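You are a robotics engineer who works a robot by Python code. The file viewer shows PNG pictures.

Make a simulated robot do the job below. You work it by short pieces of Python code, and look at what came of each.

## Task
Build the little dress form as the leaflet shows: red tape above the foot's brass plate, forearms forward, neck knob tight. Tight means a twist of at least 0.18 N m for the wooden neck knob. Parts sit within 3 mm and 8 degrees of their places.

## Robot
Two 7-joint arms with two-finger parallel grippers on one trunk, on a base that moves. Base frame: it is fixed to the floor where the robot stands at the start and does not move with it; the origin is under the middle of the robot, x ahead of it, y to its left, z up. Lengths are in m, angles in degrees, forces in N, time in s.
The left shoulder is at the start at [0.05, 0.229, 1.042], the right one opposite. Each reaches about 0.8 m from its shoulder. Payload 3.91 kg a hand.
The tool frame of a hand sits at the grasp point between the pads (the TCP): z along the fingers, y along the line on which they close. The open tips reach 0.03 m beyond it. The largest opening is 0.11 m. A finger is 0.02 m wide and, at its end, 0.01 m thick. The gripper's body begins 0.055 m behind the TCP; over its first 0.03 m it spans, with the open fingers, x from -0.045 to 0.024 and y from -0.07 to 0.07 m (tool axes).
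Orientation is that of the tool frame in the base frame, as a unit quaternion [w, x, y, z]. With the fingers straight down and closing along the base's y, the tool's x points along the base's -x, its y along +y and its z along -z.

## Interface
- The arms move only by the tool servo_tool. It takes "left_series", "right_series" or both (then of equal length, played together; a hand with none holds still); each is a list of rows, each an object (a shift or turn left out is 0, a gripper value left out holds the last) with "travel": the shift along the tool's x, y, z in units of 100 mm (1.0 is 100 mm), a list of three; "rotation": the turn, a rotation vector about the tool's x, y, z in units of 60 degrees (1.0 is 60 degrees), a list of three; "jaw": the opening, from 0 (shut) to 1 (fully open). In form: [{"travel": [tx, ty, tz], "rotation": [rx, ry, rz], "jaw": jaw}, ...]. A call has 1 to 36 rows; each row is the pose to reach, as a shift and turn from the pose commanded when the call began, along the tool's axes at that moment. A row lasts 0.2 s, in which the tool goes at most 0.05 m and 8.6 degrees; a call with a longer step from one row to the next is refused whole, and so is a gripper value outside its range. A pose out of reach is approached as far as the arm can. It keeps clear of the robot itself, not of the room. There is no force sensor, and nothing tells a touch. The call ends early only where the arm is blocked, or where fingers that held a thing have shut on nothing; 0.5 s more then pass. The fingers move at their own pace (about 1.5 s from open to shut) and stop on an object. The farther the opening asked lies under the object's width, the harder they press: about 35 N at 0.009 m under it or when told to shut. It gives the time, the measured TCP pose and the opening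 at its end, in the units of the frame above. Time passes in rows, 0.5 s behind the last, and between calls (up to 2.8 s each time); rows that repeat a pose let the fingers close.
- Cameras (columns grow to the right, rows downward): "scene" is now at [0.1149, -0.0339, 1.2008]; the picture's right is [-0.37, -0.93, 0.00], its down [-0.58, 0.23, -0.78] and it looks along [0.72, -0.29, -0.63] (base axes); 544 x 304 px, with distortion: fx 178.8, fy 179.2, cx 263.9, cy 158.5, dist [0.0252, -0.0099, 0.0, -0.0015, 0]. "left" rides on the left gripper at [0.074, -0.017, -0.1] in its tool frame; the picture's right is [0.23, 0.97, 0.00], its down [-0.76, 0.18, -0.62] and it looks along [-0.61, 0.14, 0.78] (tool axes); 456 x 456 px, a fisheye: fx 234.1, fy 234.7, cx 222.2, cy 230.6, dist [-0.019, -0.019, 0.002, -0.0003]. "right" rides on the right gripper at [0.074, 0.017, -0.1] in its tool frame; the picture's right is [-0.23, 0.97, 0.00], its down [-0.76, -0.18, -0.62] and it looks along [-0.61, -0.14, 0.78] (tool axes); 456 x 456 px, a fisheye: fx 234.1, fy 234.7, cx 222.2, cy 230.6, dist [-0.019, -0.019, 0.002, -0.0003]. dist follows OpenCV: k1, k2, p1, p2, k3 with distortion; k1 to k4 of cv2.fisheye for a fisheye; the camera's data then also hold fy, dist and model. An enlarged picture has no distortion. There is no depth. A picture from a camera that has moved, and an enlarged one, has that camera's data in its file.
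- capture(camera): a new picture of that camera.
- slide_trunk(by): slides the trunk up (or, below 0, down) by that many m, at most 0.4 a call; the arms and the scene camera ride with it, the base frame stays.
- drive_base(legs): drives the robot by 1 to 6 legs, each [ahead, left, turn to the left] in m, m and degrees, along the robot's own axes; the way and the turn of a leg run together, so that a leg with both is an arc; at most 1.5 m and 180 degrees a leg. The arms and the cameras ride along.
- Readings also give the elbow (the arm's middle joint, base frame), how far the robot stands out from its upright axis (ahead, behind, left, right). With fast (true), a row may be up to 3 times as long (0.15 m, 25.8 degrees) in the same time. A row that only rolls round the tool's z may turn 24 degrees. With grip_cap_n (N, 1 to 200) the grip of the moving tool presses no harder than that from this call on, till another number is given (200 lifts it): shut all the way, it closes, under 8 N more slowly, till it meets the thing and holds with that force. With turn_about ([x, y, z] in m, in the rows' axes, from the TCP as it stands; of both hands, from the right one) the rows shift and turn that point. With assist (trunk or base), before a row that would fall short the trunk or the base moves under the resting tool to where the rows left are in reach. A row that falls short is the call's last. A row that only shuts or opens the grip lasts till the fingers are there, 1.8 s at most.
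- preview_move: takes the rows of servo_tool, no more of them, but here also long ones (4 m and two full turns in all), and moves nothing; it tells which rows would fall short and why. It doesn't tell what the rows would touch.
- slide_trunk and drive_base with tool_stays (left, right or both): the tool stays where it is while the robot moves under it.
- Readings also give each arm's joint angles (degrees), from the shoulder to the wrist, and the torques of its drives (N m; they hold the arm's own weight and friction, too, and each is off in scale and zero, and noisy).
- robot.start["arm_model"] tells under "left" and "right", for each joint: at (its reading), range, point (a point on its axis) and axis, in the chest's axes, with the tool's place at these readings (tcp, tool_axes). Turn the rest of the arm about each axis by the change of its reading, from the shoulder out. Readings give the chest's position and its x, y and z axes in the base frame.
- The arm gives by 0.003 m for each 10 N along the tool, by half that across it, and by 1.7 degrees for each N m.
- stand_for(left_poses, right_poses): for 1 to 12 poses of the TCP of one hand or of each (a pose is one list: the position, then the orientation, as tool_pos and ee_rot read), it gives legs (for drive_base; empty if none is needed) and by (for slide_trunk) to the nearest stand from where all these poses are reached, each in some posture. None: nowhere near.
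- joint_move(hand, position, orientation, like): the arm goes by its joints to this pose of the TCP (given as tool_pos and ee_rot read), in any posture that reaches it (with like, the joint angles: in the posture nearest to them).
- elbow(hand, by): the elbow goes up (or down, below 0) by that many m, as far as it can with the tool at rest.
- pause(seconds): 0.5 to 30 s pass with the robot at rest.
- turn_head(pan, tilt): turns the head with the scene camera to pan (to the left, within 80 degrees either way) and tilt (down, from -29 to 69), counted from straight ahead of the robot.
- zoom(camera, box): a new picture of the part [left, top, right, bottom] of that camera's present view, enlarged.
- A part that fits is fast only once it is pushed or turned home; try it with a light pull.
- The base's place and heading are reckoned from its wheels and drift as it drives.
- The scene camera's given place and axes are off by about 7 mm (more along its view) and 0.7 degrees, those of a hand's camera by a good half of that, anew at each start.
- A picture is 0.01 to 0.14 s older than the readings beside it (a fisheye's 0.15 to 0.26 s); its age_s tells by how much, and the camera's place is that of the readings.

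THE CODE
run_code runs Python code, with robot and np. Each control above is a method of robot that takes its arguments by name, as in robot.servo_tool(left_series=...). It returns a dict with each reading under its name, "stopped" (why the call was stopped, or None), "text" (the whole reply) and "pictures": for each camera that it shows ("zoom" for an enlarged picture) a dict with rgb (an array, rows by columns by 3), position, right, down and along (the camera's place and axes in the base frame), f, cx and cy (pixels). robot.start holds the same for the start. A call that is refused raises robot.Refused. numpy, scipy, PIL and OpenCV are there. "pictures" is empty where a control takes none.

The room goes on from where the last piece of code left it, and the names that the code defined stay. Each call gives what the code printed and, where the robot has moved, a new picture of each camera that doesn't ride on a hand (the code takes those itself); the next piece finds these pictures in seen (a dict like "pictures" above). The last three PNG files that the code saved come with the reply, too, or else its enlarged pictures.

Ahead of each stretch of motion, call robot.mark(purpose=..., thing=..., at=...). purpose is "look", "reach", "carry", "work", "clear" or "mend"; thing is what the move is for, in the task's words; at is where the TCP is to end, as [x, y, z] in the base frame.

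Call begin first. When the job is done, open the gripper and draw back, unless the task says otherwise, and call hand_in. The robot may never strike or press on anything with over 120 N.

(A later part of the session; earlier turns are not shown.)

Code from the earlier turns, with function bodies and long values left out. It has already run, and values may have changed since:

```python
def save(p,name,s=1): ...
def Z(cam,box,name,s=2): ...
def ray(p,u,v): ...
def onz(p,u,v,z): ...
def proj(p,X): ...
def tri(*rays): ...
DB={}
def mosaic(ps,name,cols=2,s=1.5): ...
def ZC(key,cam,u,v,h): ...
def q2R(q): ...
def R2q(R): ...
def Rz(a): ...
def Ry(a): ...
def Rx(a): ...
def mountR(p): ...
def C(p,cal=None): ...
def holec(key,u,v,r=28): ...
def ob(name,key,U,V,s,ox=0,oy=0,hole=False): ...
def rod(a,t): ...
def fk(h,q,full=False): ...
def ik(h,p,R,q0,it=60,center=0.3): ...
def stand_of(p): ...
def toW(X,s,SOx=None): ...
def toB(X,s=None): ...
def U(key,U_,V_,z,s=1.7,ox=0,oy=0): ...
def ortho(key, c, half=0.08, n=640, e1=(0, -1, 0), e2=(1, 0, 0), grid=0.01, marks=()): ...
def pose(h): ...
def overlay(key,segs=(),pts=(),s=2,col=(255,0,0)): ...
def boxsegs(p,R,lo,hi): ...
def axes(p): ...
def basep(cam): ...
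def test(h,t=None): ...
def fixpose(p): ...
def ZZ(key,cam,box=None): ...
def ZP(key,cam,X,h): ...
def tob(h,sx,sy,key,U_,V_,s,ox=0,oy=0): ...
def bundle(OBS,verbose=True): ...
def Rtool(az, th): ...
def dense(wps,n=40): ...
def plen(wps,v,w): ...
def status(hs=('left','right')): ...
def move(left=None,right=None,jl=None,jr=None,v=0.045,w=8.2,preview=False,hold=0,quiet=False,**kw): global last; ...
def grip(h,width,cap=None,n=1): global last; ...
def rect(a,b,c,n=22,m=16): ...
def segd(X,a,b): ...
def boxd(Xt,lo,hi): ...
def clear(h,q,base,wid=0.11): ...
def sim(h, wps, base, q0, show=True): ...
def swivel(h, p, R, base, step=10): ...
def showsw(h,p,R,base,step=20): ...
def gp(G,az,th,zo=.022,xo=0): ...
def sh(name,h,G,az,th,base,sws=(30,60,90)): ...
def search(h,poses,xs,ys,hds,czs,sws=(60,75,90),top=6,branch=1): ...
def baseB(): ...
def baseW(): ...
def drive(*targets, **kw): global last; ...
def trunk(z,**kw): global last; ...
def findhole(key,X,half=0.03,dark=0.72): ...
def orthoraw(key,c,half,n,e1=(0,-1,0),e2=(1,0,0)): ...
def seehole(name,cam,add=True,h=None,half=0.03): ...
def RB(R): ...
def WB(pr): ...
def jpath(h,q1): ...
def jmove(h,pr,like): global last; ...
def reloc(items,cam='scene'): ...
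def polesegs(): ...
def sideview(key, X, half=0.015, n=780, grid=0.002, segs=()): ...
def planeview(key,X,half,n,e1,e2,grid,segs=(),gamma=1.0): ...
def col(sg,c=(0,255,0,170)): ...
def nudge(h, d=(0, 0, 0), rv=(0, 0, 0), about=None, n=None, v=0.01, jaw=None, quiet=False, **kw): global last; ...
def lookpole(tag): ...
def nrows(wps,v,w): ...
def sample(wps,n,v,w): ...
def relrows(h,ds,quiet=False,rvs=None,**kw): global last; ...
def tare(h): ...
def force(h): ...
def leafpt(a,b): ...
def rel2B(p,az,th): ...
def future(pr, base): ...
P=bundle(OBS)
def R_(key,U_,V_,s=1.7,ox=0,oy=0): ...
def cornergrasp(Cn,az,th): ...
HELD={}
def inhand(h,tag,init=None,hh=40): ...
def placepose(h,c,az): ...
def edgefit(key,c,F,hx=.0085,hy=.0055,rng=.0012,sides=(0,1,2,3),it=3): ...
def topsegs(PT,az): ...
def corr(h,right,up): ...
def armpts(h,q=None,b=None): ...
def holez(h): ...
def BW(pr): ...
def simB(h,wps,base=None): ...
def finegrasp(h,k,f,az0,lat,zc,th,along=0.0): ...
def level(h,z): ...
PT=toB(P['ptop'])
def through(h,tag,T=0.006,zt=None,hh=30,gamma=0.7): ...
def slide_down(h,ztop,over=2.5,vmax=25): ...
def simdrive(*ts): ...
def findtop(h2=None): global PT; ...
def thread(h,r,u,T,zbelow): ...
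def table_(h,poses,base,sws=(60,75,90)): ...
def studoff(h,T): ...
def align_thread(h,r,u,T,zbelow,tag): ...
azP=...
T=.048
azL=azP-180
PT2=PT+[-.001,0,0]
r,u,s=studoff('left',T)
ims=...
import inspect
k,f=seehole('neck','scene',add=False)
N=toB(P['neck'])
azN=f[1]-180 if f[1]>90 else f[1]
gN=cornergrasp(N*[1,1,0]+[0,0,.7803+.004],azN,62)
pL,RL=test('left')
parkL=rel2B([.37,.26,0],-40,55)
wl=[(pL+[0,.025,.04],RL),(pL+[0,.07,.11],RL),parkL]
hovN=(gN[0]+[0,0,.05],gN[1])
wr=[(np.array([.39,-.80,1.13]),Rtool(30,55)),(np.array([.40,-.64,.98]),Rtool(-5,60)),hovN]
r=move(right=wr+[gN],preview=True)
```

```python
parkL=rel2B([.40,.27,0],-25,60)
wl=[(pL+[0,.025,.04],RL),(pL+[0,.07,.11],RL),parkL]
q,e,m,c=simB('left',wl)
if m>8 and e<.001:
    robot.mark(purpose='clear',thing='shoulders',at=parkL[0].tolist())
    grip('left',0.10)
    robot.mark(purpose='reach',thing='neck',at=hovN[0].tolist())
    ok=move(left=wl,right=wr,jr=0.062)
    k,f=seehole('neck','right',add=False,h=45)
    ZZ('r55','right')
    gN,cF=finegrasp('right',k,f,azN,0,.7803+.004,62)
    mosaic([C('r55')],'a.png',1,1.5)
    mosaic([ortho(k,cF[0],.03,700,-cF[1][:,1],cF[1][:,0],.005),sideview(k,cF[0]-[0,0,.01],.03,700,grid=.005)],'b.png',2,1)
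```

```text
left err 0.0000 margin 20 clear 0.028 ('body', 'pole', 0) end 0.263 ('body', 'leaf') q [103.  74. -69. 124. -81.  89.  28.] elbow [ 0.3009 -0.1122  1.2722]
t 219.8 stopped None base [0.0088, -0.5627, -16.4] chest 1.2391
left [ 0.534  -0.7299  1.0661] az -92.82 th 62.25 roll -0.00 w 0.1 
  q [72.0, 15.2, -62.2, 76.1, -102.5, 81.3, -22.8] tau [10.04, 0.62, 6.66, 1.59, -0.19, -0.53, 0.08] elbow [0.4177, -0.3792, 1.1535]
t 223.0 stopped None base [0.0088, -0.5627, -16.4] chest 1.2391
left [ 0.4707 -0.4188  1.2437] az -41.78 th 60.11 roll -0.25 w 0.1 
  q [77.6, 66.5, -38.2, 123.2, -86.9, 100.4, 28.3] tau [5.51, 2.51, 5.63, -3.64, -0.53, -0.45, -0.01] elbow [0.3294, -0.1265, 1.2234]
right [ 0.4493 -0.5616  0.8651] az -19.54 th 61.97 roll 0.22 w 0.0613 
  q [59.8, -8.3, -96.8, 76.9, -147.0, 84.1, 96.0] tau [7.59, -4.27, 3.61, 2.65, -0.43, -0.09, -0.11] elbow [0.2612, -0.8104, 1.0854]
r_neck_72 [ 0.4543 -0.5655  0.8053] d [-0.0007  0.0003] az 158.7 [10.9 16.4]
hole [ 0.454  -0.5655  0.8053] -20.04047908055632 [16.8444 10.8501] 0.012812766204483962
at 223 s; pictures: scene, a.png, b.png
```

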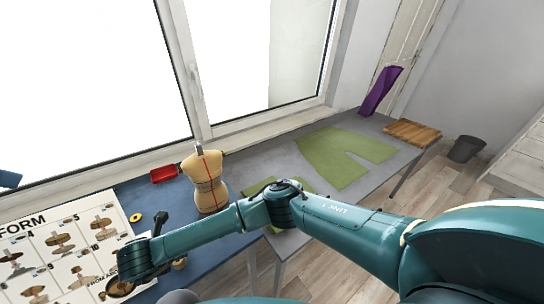

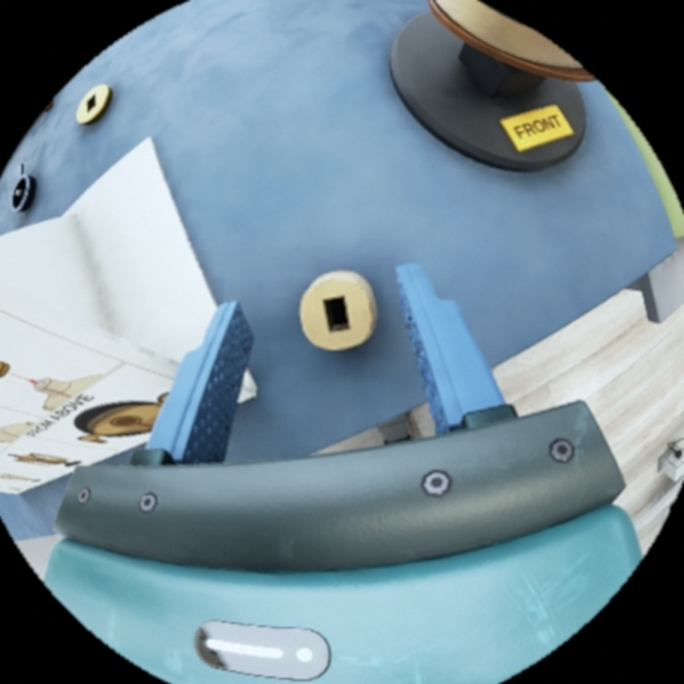

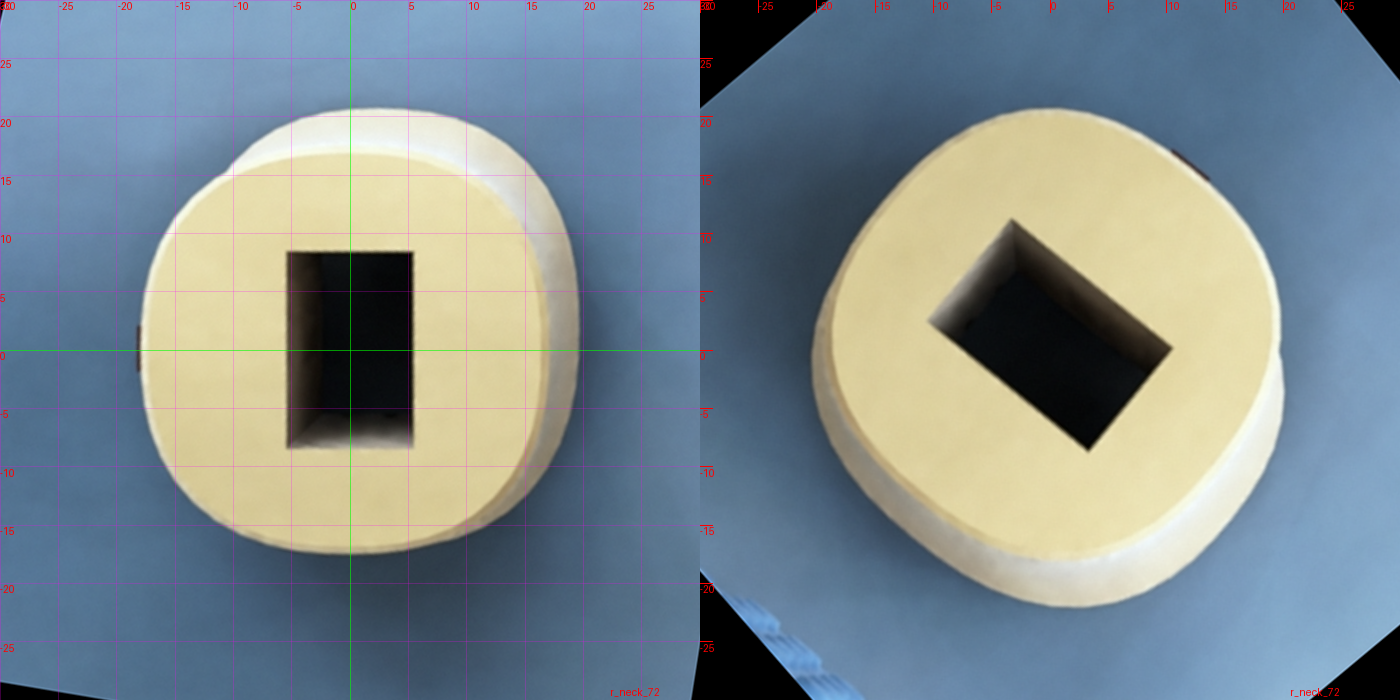

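```python
k,f=seehole('neck','right',add=False,h=45)
gN,cF=finegrasp('right',k,f,azN,0.0006,.7803+.010,62)
robot.mark(purpose='reach',thing='neck',at=gN[0].tolist())
ok=move(right=[gN],jr=0.052,v=.03)
k1=inhand('right','neck0',cF,hh=50)
if ok and abs(HELD['right'][0][1])<.004:
    grip('right',0.0,cap=22)
    k2=inhand('right','neck1',level('right',.8053),hh=50)
    ZZ('r56','right')
    mosaic([C(k1),C(k2),C('r56')],'a.png',3,1)
```

```text
r_neck_73 [ 0.4543 -0.5655  0.8053] d [-0.0007  0.0003] az 158.7 [10.9 16.4]
hole [ 0.454  -0.5655  0.8053] -20.02890428986056 [16.8334 10.8489] 0.013005449096164603
t 223.8 stopped None base [0.0088, -0.5627, -16.4] chest 1.2392
right [ 0.4488 -0.5633  0.8212] az -20.23 th 61.80 roll -0.14 w 0.0522 
  q [55.9, -9.3, -99.5, 70.8, -150.1, 78.7, 97.1] tau [7.55, -4.41, 3.11, 2.94, -0.43, -0.02, 0.0] elbow [0.251, -0.7993, 1.0668]
r_in_neck0 tool mm [-2.51  0.43 16.7 ] shift [ 0.02 -0.22  0.  ] turn 0.19 size [16.54 10.7 ] res 0.011 up [0. 0. 1.]
t 225.0 stopped None base [0.0088, -0.5627, -16.4] chest 1.2391
right [ 0.4486 -0.5635  0.8212] az -20.23 th 61.80 roll -0.14 w 0.0362 
  q [55.9, -9.2, -99.5, 70.9, -150.1, 78.7, 97.1] tau [7.58, -4.83, 3.31, 2.56, -0.38, -0.07, -0.07] elbow [0.251, -0.8014, 1.0667]
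r_in_neck1 tool mm [-2.31 -0.28 16.8 ] shift [0.23 0.71 0.  ] turn -0.17 size [17.  10.9] res 0.010 up [0. 0. 1.]
at 225 s; pictures: scene, a.png
```

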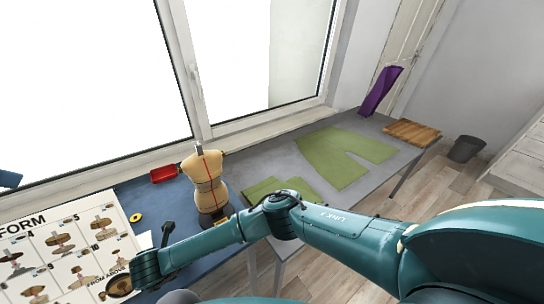

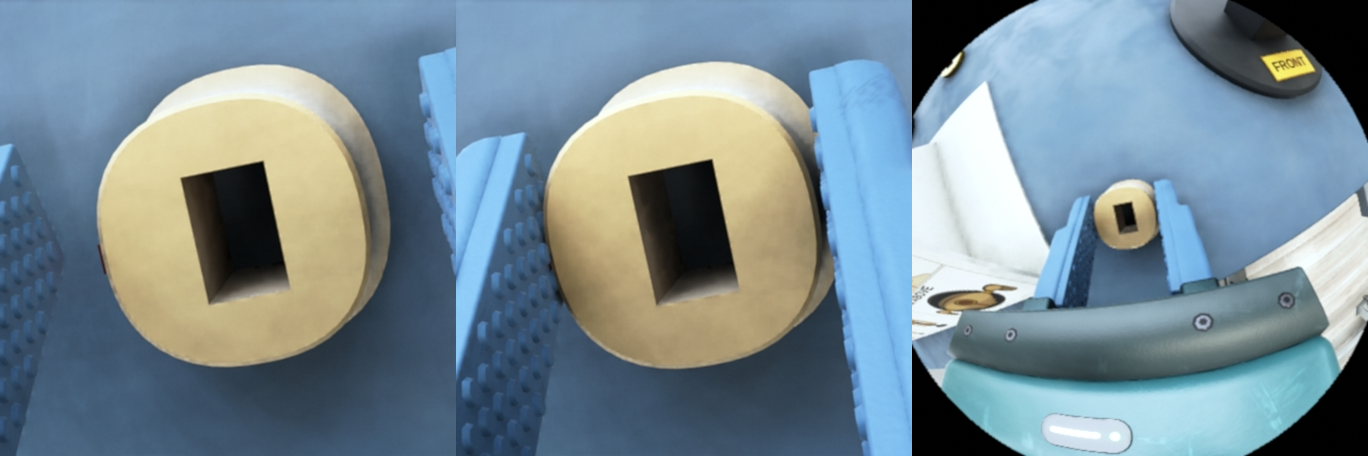

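```python
T=.025
pR,RR=test('right')
hov=placepose('right',PT+[0,0,T+.017],azP); print(hov[0],PT)
wr=[(pR+[-.004,0,.05],RR),(np.array([.42,-.62,1.02]),Rtool(10,62)),(np.array([.46,-.71,1.16]),Rtool(55,62)),(hov[0]+[-.015,-.003,.008],Rtool(82,62)),hov]
q,e,m,c=simB('right',wr)
r=move(right=wr,preview=True)
if 'every row' in r['text'] and c[0]>.012:
    robot.mark(purpose='carry',thing='neck',at=hov[0].tolist())
    ok=move(right=wr)
    k=inhand('right','neck2',hh=50); r_,u_,s_=studoff('right',T); mosaic(through('right','neck2',T,hh=36),'a.png',2,1)
    ZP('s_n2','scene',PT+[0,0,.02],22); mosaic([C(k),C('s_n2')],'b.png',2,1.3)
```

```text
[ 0.5378 -0.7402  1.1726] [ 0.5379 -0.7343  1.1147]
right err 0.0000 margin 14 clear 0.037 ('body', 'leaf', 0) end 0.095 ('body', 'pole') q [ 98.  16. -84.  59. -64.  86. -58.] elbow [ 0.2801 -0.9538  1.2823]
17 rows: every row is in reach
t 228.7 stopped None base [0.0088, -0.5627, -16.4] chest 1.2391
right [ 0.5406 -0.7425  1.1723] az 86.48 th 61.90 roll -0.27 w 0.0362 
  q [89.7, 14.1, -67.1, 58.4, -78.3, 94.2, -55.4] tau [11.07, 0.17, 3.65, 1.4, 0.24, -0.51, 0.0] elbow [0.2703, -0.9372, 1.2467]
r_in_neck2 tool mm [-2.27 -0.26 16.82] shift [ 0.05 -0.02  0.  ] turn -0.06 size [16.93 10.95] res 0.012 up [0.0023 0.0016 1.    ]
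stud score 2.74 right -3.50 up 1.65 r 1.95 gap 16.7
hole top [ 0.5406 -0.7366  1.1564] gap 16.7 mm az 86.64 up [0.0023 0.0016 1.    ]
at 229 s; pictures: scene, a.png, b.png
```

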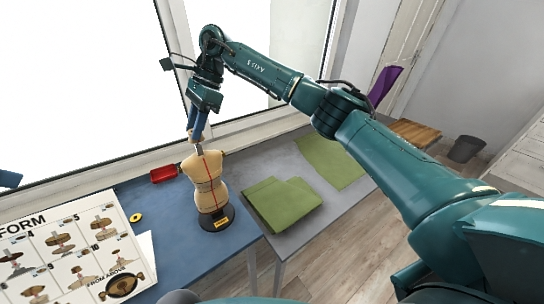

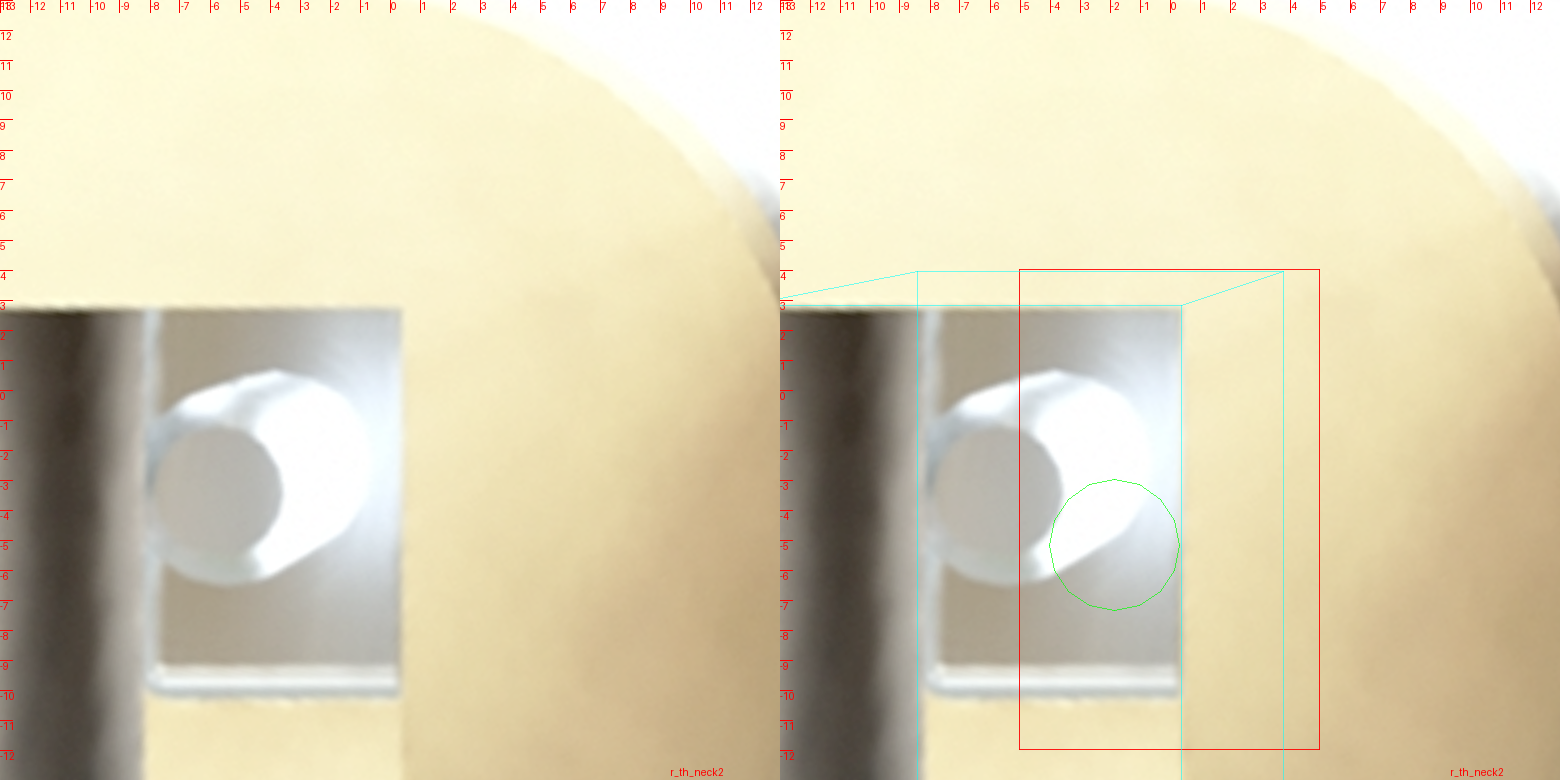

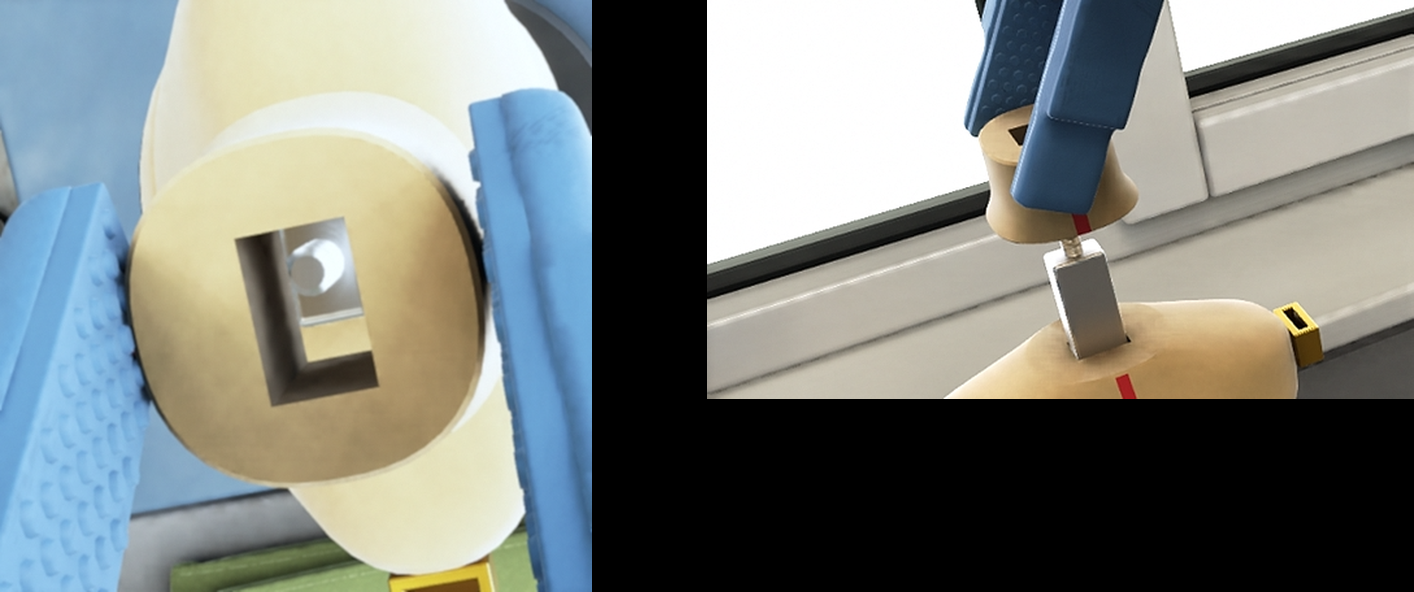

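```python
r_,u_,s_=studoff('right',T)
robot.mark(purpose='carry',thing='neck',at=placepose('right',PT*[1,1,0]+[0,0,1.0819+T],azP)[0].tolist())
ok,ims=align_thread('right',r_,u_,T,1.0819,'neck3'); print(ok)
mosaic(ims,'a.png',2,1)
k=inhand('right','neck4',hh=50) if not ok else None
ZP('s_n3','scene',PT,22); ZP('r_n3','right',PT,50); mosaic([C('r_n3'),C('s_n3')],'b.png',2,1.3)
```

```text
stud score 2.68 right -3.50 up 1.65 r 1.95 gap 16.7
stud score 7.22 right 0.00 up 0.45 r 2.05 gap 1.9
hole top [ 0.5375 -0.7346  1.1416] gap 1.9 mm az 86.85 up [ 0.0054 -0.0002  1.    ]
  pushes with [-0.4  0.1 -0.1]
went down 15.5
travel 19.180715347644206 lateral to socket axis [-0.3673  0.3463]
t 232.1 stopped None base [0.0088, -0.5627, -16.4] chest 1.2393
right [ 0.5372 -0.74    1.1234] az 86.75 th 61.71 roll -0.20 w 0.0362 
  q [84.5, 16.0, -68.6, 62.6, -80.2, 89.7, -55.9] tau [9.14, -0.24, 2.49, 0.7, 0.04, -0.25, -0.13] elbow [0.2652, -0.9459, 1.2154]
  moved mm [ -0.7  -0.2 -18.5]
  pushes with [-0.1  0.3 -4.1]
hole top [ 0.5373 -0.734   1.1076]
True
at 232 s; pictures: scene, a.png, b.png
```

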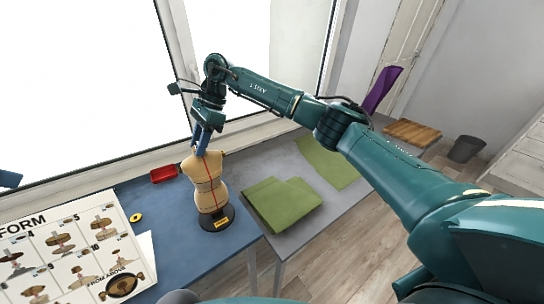

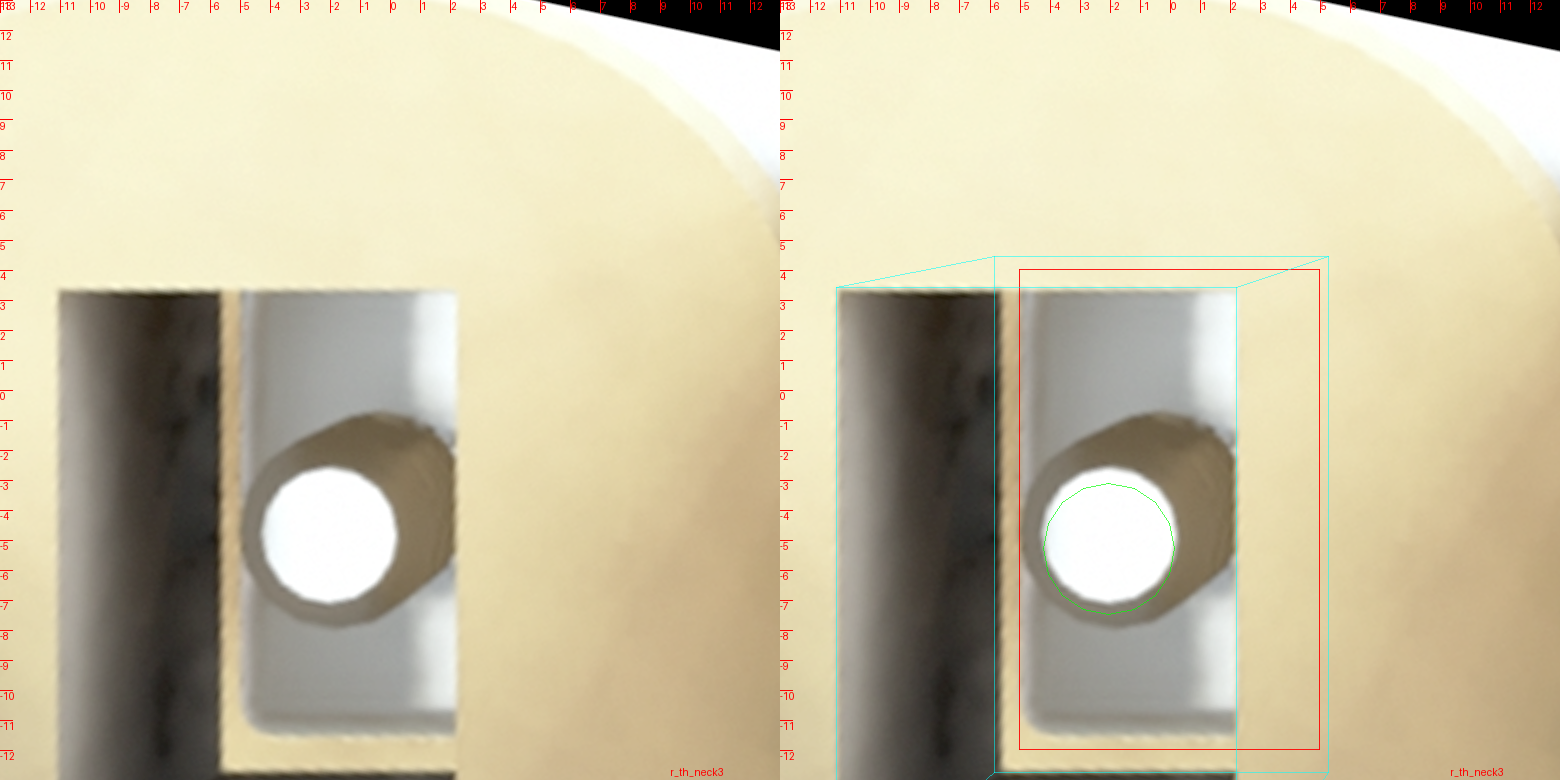

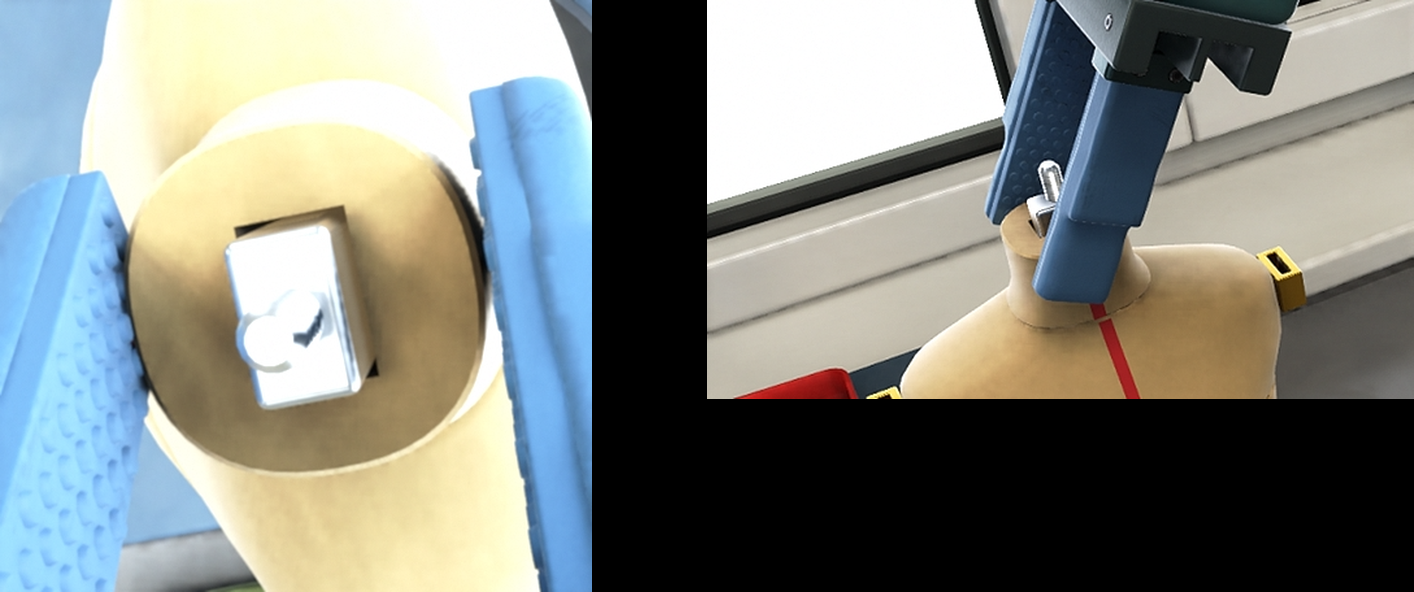

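```python
print(list(DB.keys()))
ZP('s_armB','scene',toB([.78,-.76,.8]),40); ZZ('r58','right'); ZZ('l58','left')
mosaic([C('r58'),C('l58')],'a.png',2,1.7)
```

```text
['s0_plate', 's0_hip', 's0_uhip', 's0_waist', 's0_shoulder', 's0_knob', 's0_foot', 's0_neck', 's0', 'l0', 'r0', 's0_leaf', 's0_left', 'l0_waist', 'r0_waist', 's1', 'l1', 'r1', 'l1_a', 'l1_b', 'r1_a', 'r1_b', 'l1_c', 'l1_d', 'l1_e', 'r1_c', 's1_plate', 's1_uhip', 's1_waist', 's1_shoulder', 's1_foot', 's1_p1', 's1_leaf', 's1_left', 'l1_leaf', 'r1_leaf', 'r1_left', 'l1_foot', 't1', 't2', 't3', 't4', 's2', 'l2', 'r2', 'l2_a', 'l2_b', 'r2_a', 'r2_b', 'l2_foot', 'r2_foot', 'l2_hip', 'r2_hip', 's2_foot', 's2_hip', 's2_arm', 's2_neck', 'l2_neck', 'r2_neck', 'g_left', 'g_right', 'tip_left-1', 'tip_left1', 'tip_right-1', 'tip_right1', 'stip_left-1', 'stip_left1', 'stip_right-1', 'stip_right1', 's_hip_0', 's_neck_1', 's_waist_2', 's_shoulder_3', 's_uhip_4', 'r_hip_5', 'r_neck_6', 'l_waist_7', 'l3', 'r3', 'l_plate_8', 'l_bust_9', 'l_uhip_10', 'l_shoulder_11', 'r_cap_12', 'r3_foot', 'r3_pole', 'r3_armB', 'r4', 'r4_a', 'r4_b', 'r4_c', 'r_plate_13', 'r_bust_14', 'r_uhip_15', 'r_shoulder_16', 'r5_a', 'r5_b', 'r5', 'r6_a', 'r6', 'r7_a', 'r7', 'r8', 'r9', 'l9', 's_hip_17', 's_neck_18', 's_waist_19', 's10', 'l10', 's10t', 'l10t', 's11', 'l11', 's12', 'l12', 's13', 'l13', 's14', 'l14', 's15', 'l15', 'lf3', 'lf13', 'lf2', 'lf1', 's16', 'l16', 's17', 'l17', 's18t', 'l18t', 's18b', 'r19t', 's19t', 'l20', 'r20', 'l_plate_20', 'l_bust_21', 'l_hip_22', 'l_cap_23', 's_plate_24', 's_bust_25', 's_neck_26', 'r_hip_27', 'r_neck_28', 'r_waist_29', 'l20_armA', 'l20_armA2', 'l20_knob', 's20_knob', 'l_plate_30', 'l21', 'l21_armA', 'l_in_plate0', 'l22', 'l_in_plate1', 'l23', 'l_in_plate2', 's_hip_31', 's_neck_32', 'l_in_plate3', 'l24', 'r24',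 'l_in_plate4', 's25t', 's25b', 'l_th_p1', 'l_th_p2', 'l26', 'l26z', 's26', 'r26', 's27', 's28', 'r28', 's29', 's_hip_33', 's_neck_34', 's_uhip_35', 's_waist_36', 'r29', 'r_hip_37', 'r_hip_38', 'r30w', 'r30', 'r_in_hip0', 'r31', 'r_in_hip1', 'r32', 'r_in_hip2', 's32t', 'l32t', 'r_in_hip3', 'r_th_h1', 'r_th_h2', 'r33z', 's33', 's34', 's_uhip_39', 's_bust_40', 's_shoulder_41', 's_waist_42', 'r35', 'l35', 'r_uhip_43', 'r_shoulder_44', 's35_sh', 'l35_waist', 's35_waist', 's35_knob', 'r_uhip_45', 'r36w', 'r36', 'r_in_uhip0', 'r37', 'r_in_uhip1', 'r38', 'r_in_uhip2', 'r39', 'r_th_u0', 's_neck_46', 's_waist_47', 'r_in_uhip3', 's_top48', 'l_top49', 'r_th_u1', 'r40z', 's40', 's41', 's_waist_50', 's_neck_51', 'l_bust_52', 'r_waist_53', 'r41', 'l41', 's42', 'l42', 'r_waist_54', 'l_bust_55', 'r43', 'l43', 'r43_knob', 'r_in_w0', 'l_in_b0', 'r_in_w1', 'l_in_b1', 'r_in_w2', 'l_in_b2', 'r_th_w0', 'l_th_b0', 'r44', 'l44', 's_neck_56', 'r_in_w3', 'l_in_b3', 's45b', 's_top57', 'r_th_w1', 'so58', 'so59', 'r_th_w2', 'r46z', 's46', 'so60', 'l_th_b1', 'so61', 'l_th_b2', 'r47', 's47', 's48', 's_shoulder_62', 's_neck_63', 'l_shoulder_64', 'l48', 'l_shoulder_65', 'l49a', 'l49b', 'l49', 'l_in_s0', 'l50', 'l_in_s1', 'l51', 'l_in_s2', 'l52', 'l_th_s0', 'l_in_s3', 's_neck_66', 'l_in_s4', 's53b', 's_top67', 'r_top68', 'so69', 'l_th_s1', 'so70', 'l_th_s2', 'r54', 's54', 's_neck_71', 'r_neck_72', 'r55', 'r_neck_73', 'r_in_neck0', 'r_in_neck1', 'r56', 'r_in_neck2', 'so74', 'r_th_neck2', 's_n2', 'so75', 'so76', 'r_th_neck3', 's_n3', 'r_n3']
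at 232 s; pictures: a.png
```

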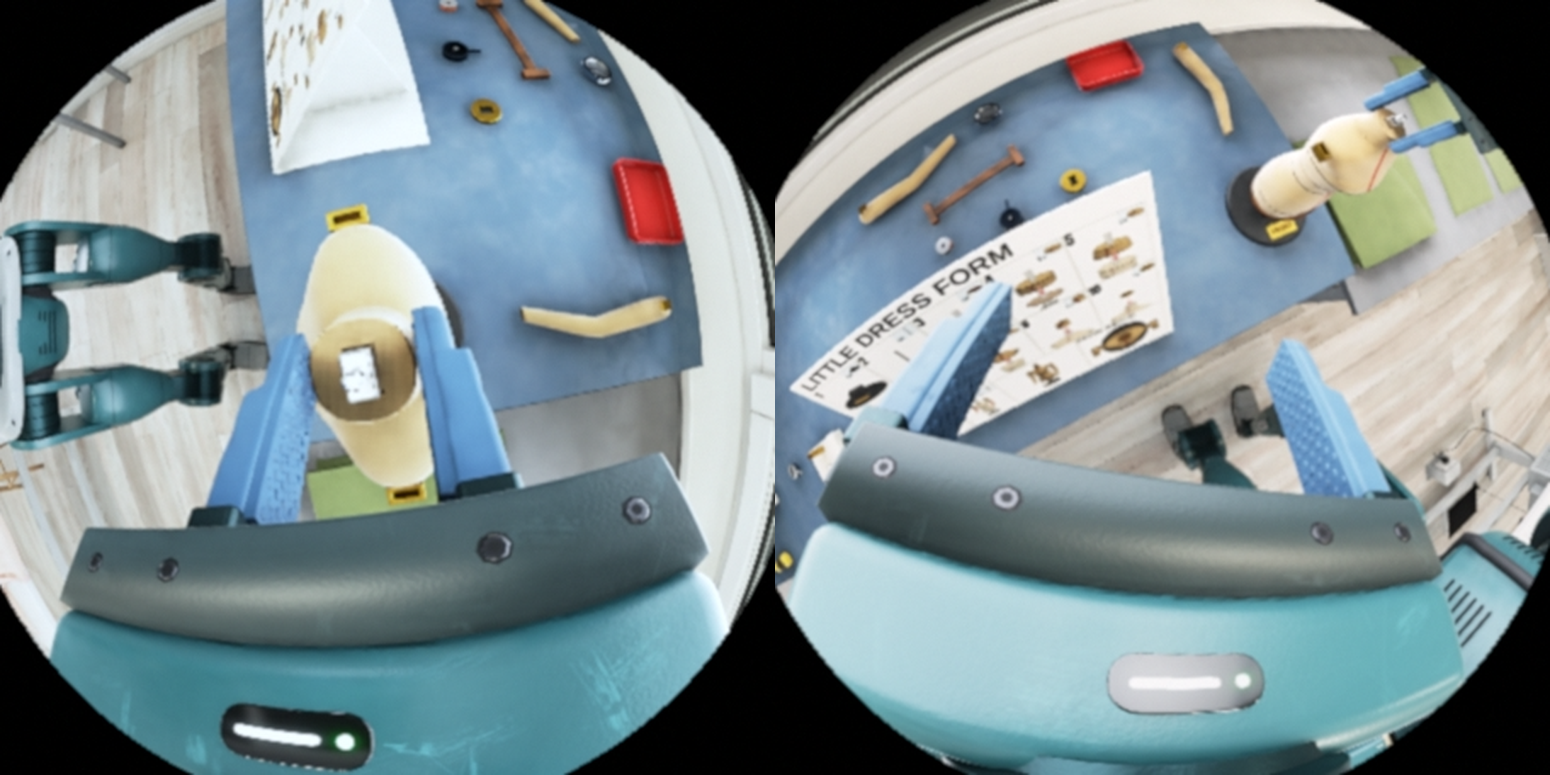

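```python
HA=toB(P['hookA']);HB=toB(P['hookB'])
ZP('r58_hB','right',HB,16); ZP('l58_hB','left',HB,16); ZP('l58_hA','left',HA,16)
ZP('r58_B','right',toB([.78,-.76,.79]),55); ZP('l58_B','left',toB([.78,-.76,.79]),40); ZP('l58_A','left',toB([.885,-.27,.79]),40)
F=Rz(azP); SL=PT*[1,1,0]+F@[.066,0,0]+[0,0,1.06]; SR=PT*[1,1,0]+F@[-.066,0,0]+[0,0,1.06]
ZP('r58_sL','right',SL,22); ZP('r58_sR','right',SR,22); ZP('l58_sL','left',SL,16); ZP('s58_sL','scene',SL,10); ZP('s58_sR','scene',SR,10)
mosaic([C(k) for k in('r58_hB','l58_hB','l58_hA','r58_B','l58_B','l58_A','l20_armA','l20_armA2','l21_armA')],'a.png',3,1.15)
mosaic([C(k) for k in('r58_sL','r58_sR','l58_sL','s58_sL','s58_sR','r3_armB')],'b.png',3,1.1)
mosaic([C(k) for k in('s1_leaf','l1_leaf','r1_leaf','t1','t2','t3','t4','l20_knob','r43_knob')],'c.png',3,1.1)
```

```text
at 232 s; pictures: a.png, b.png, c.png
```

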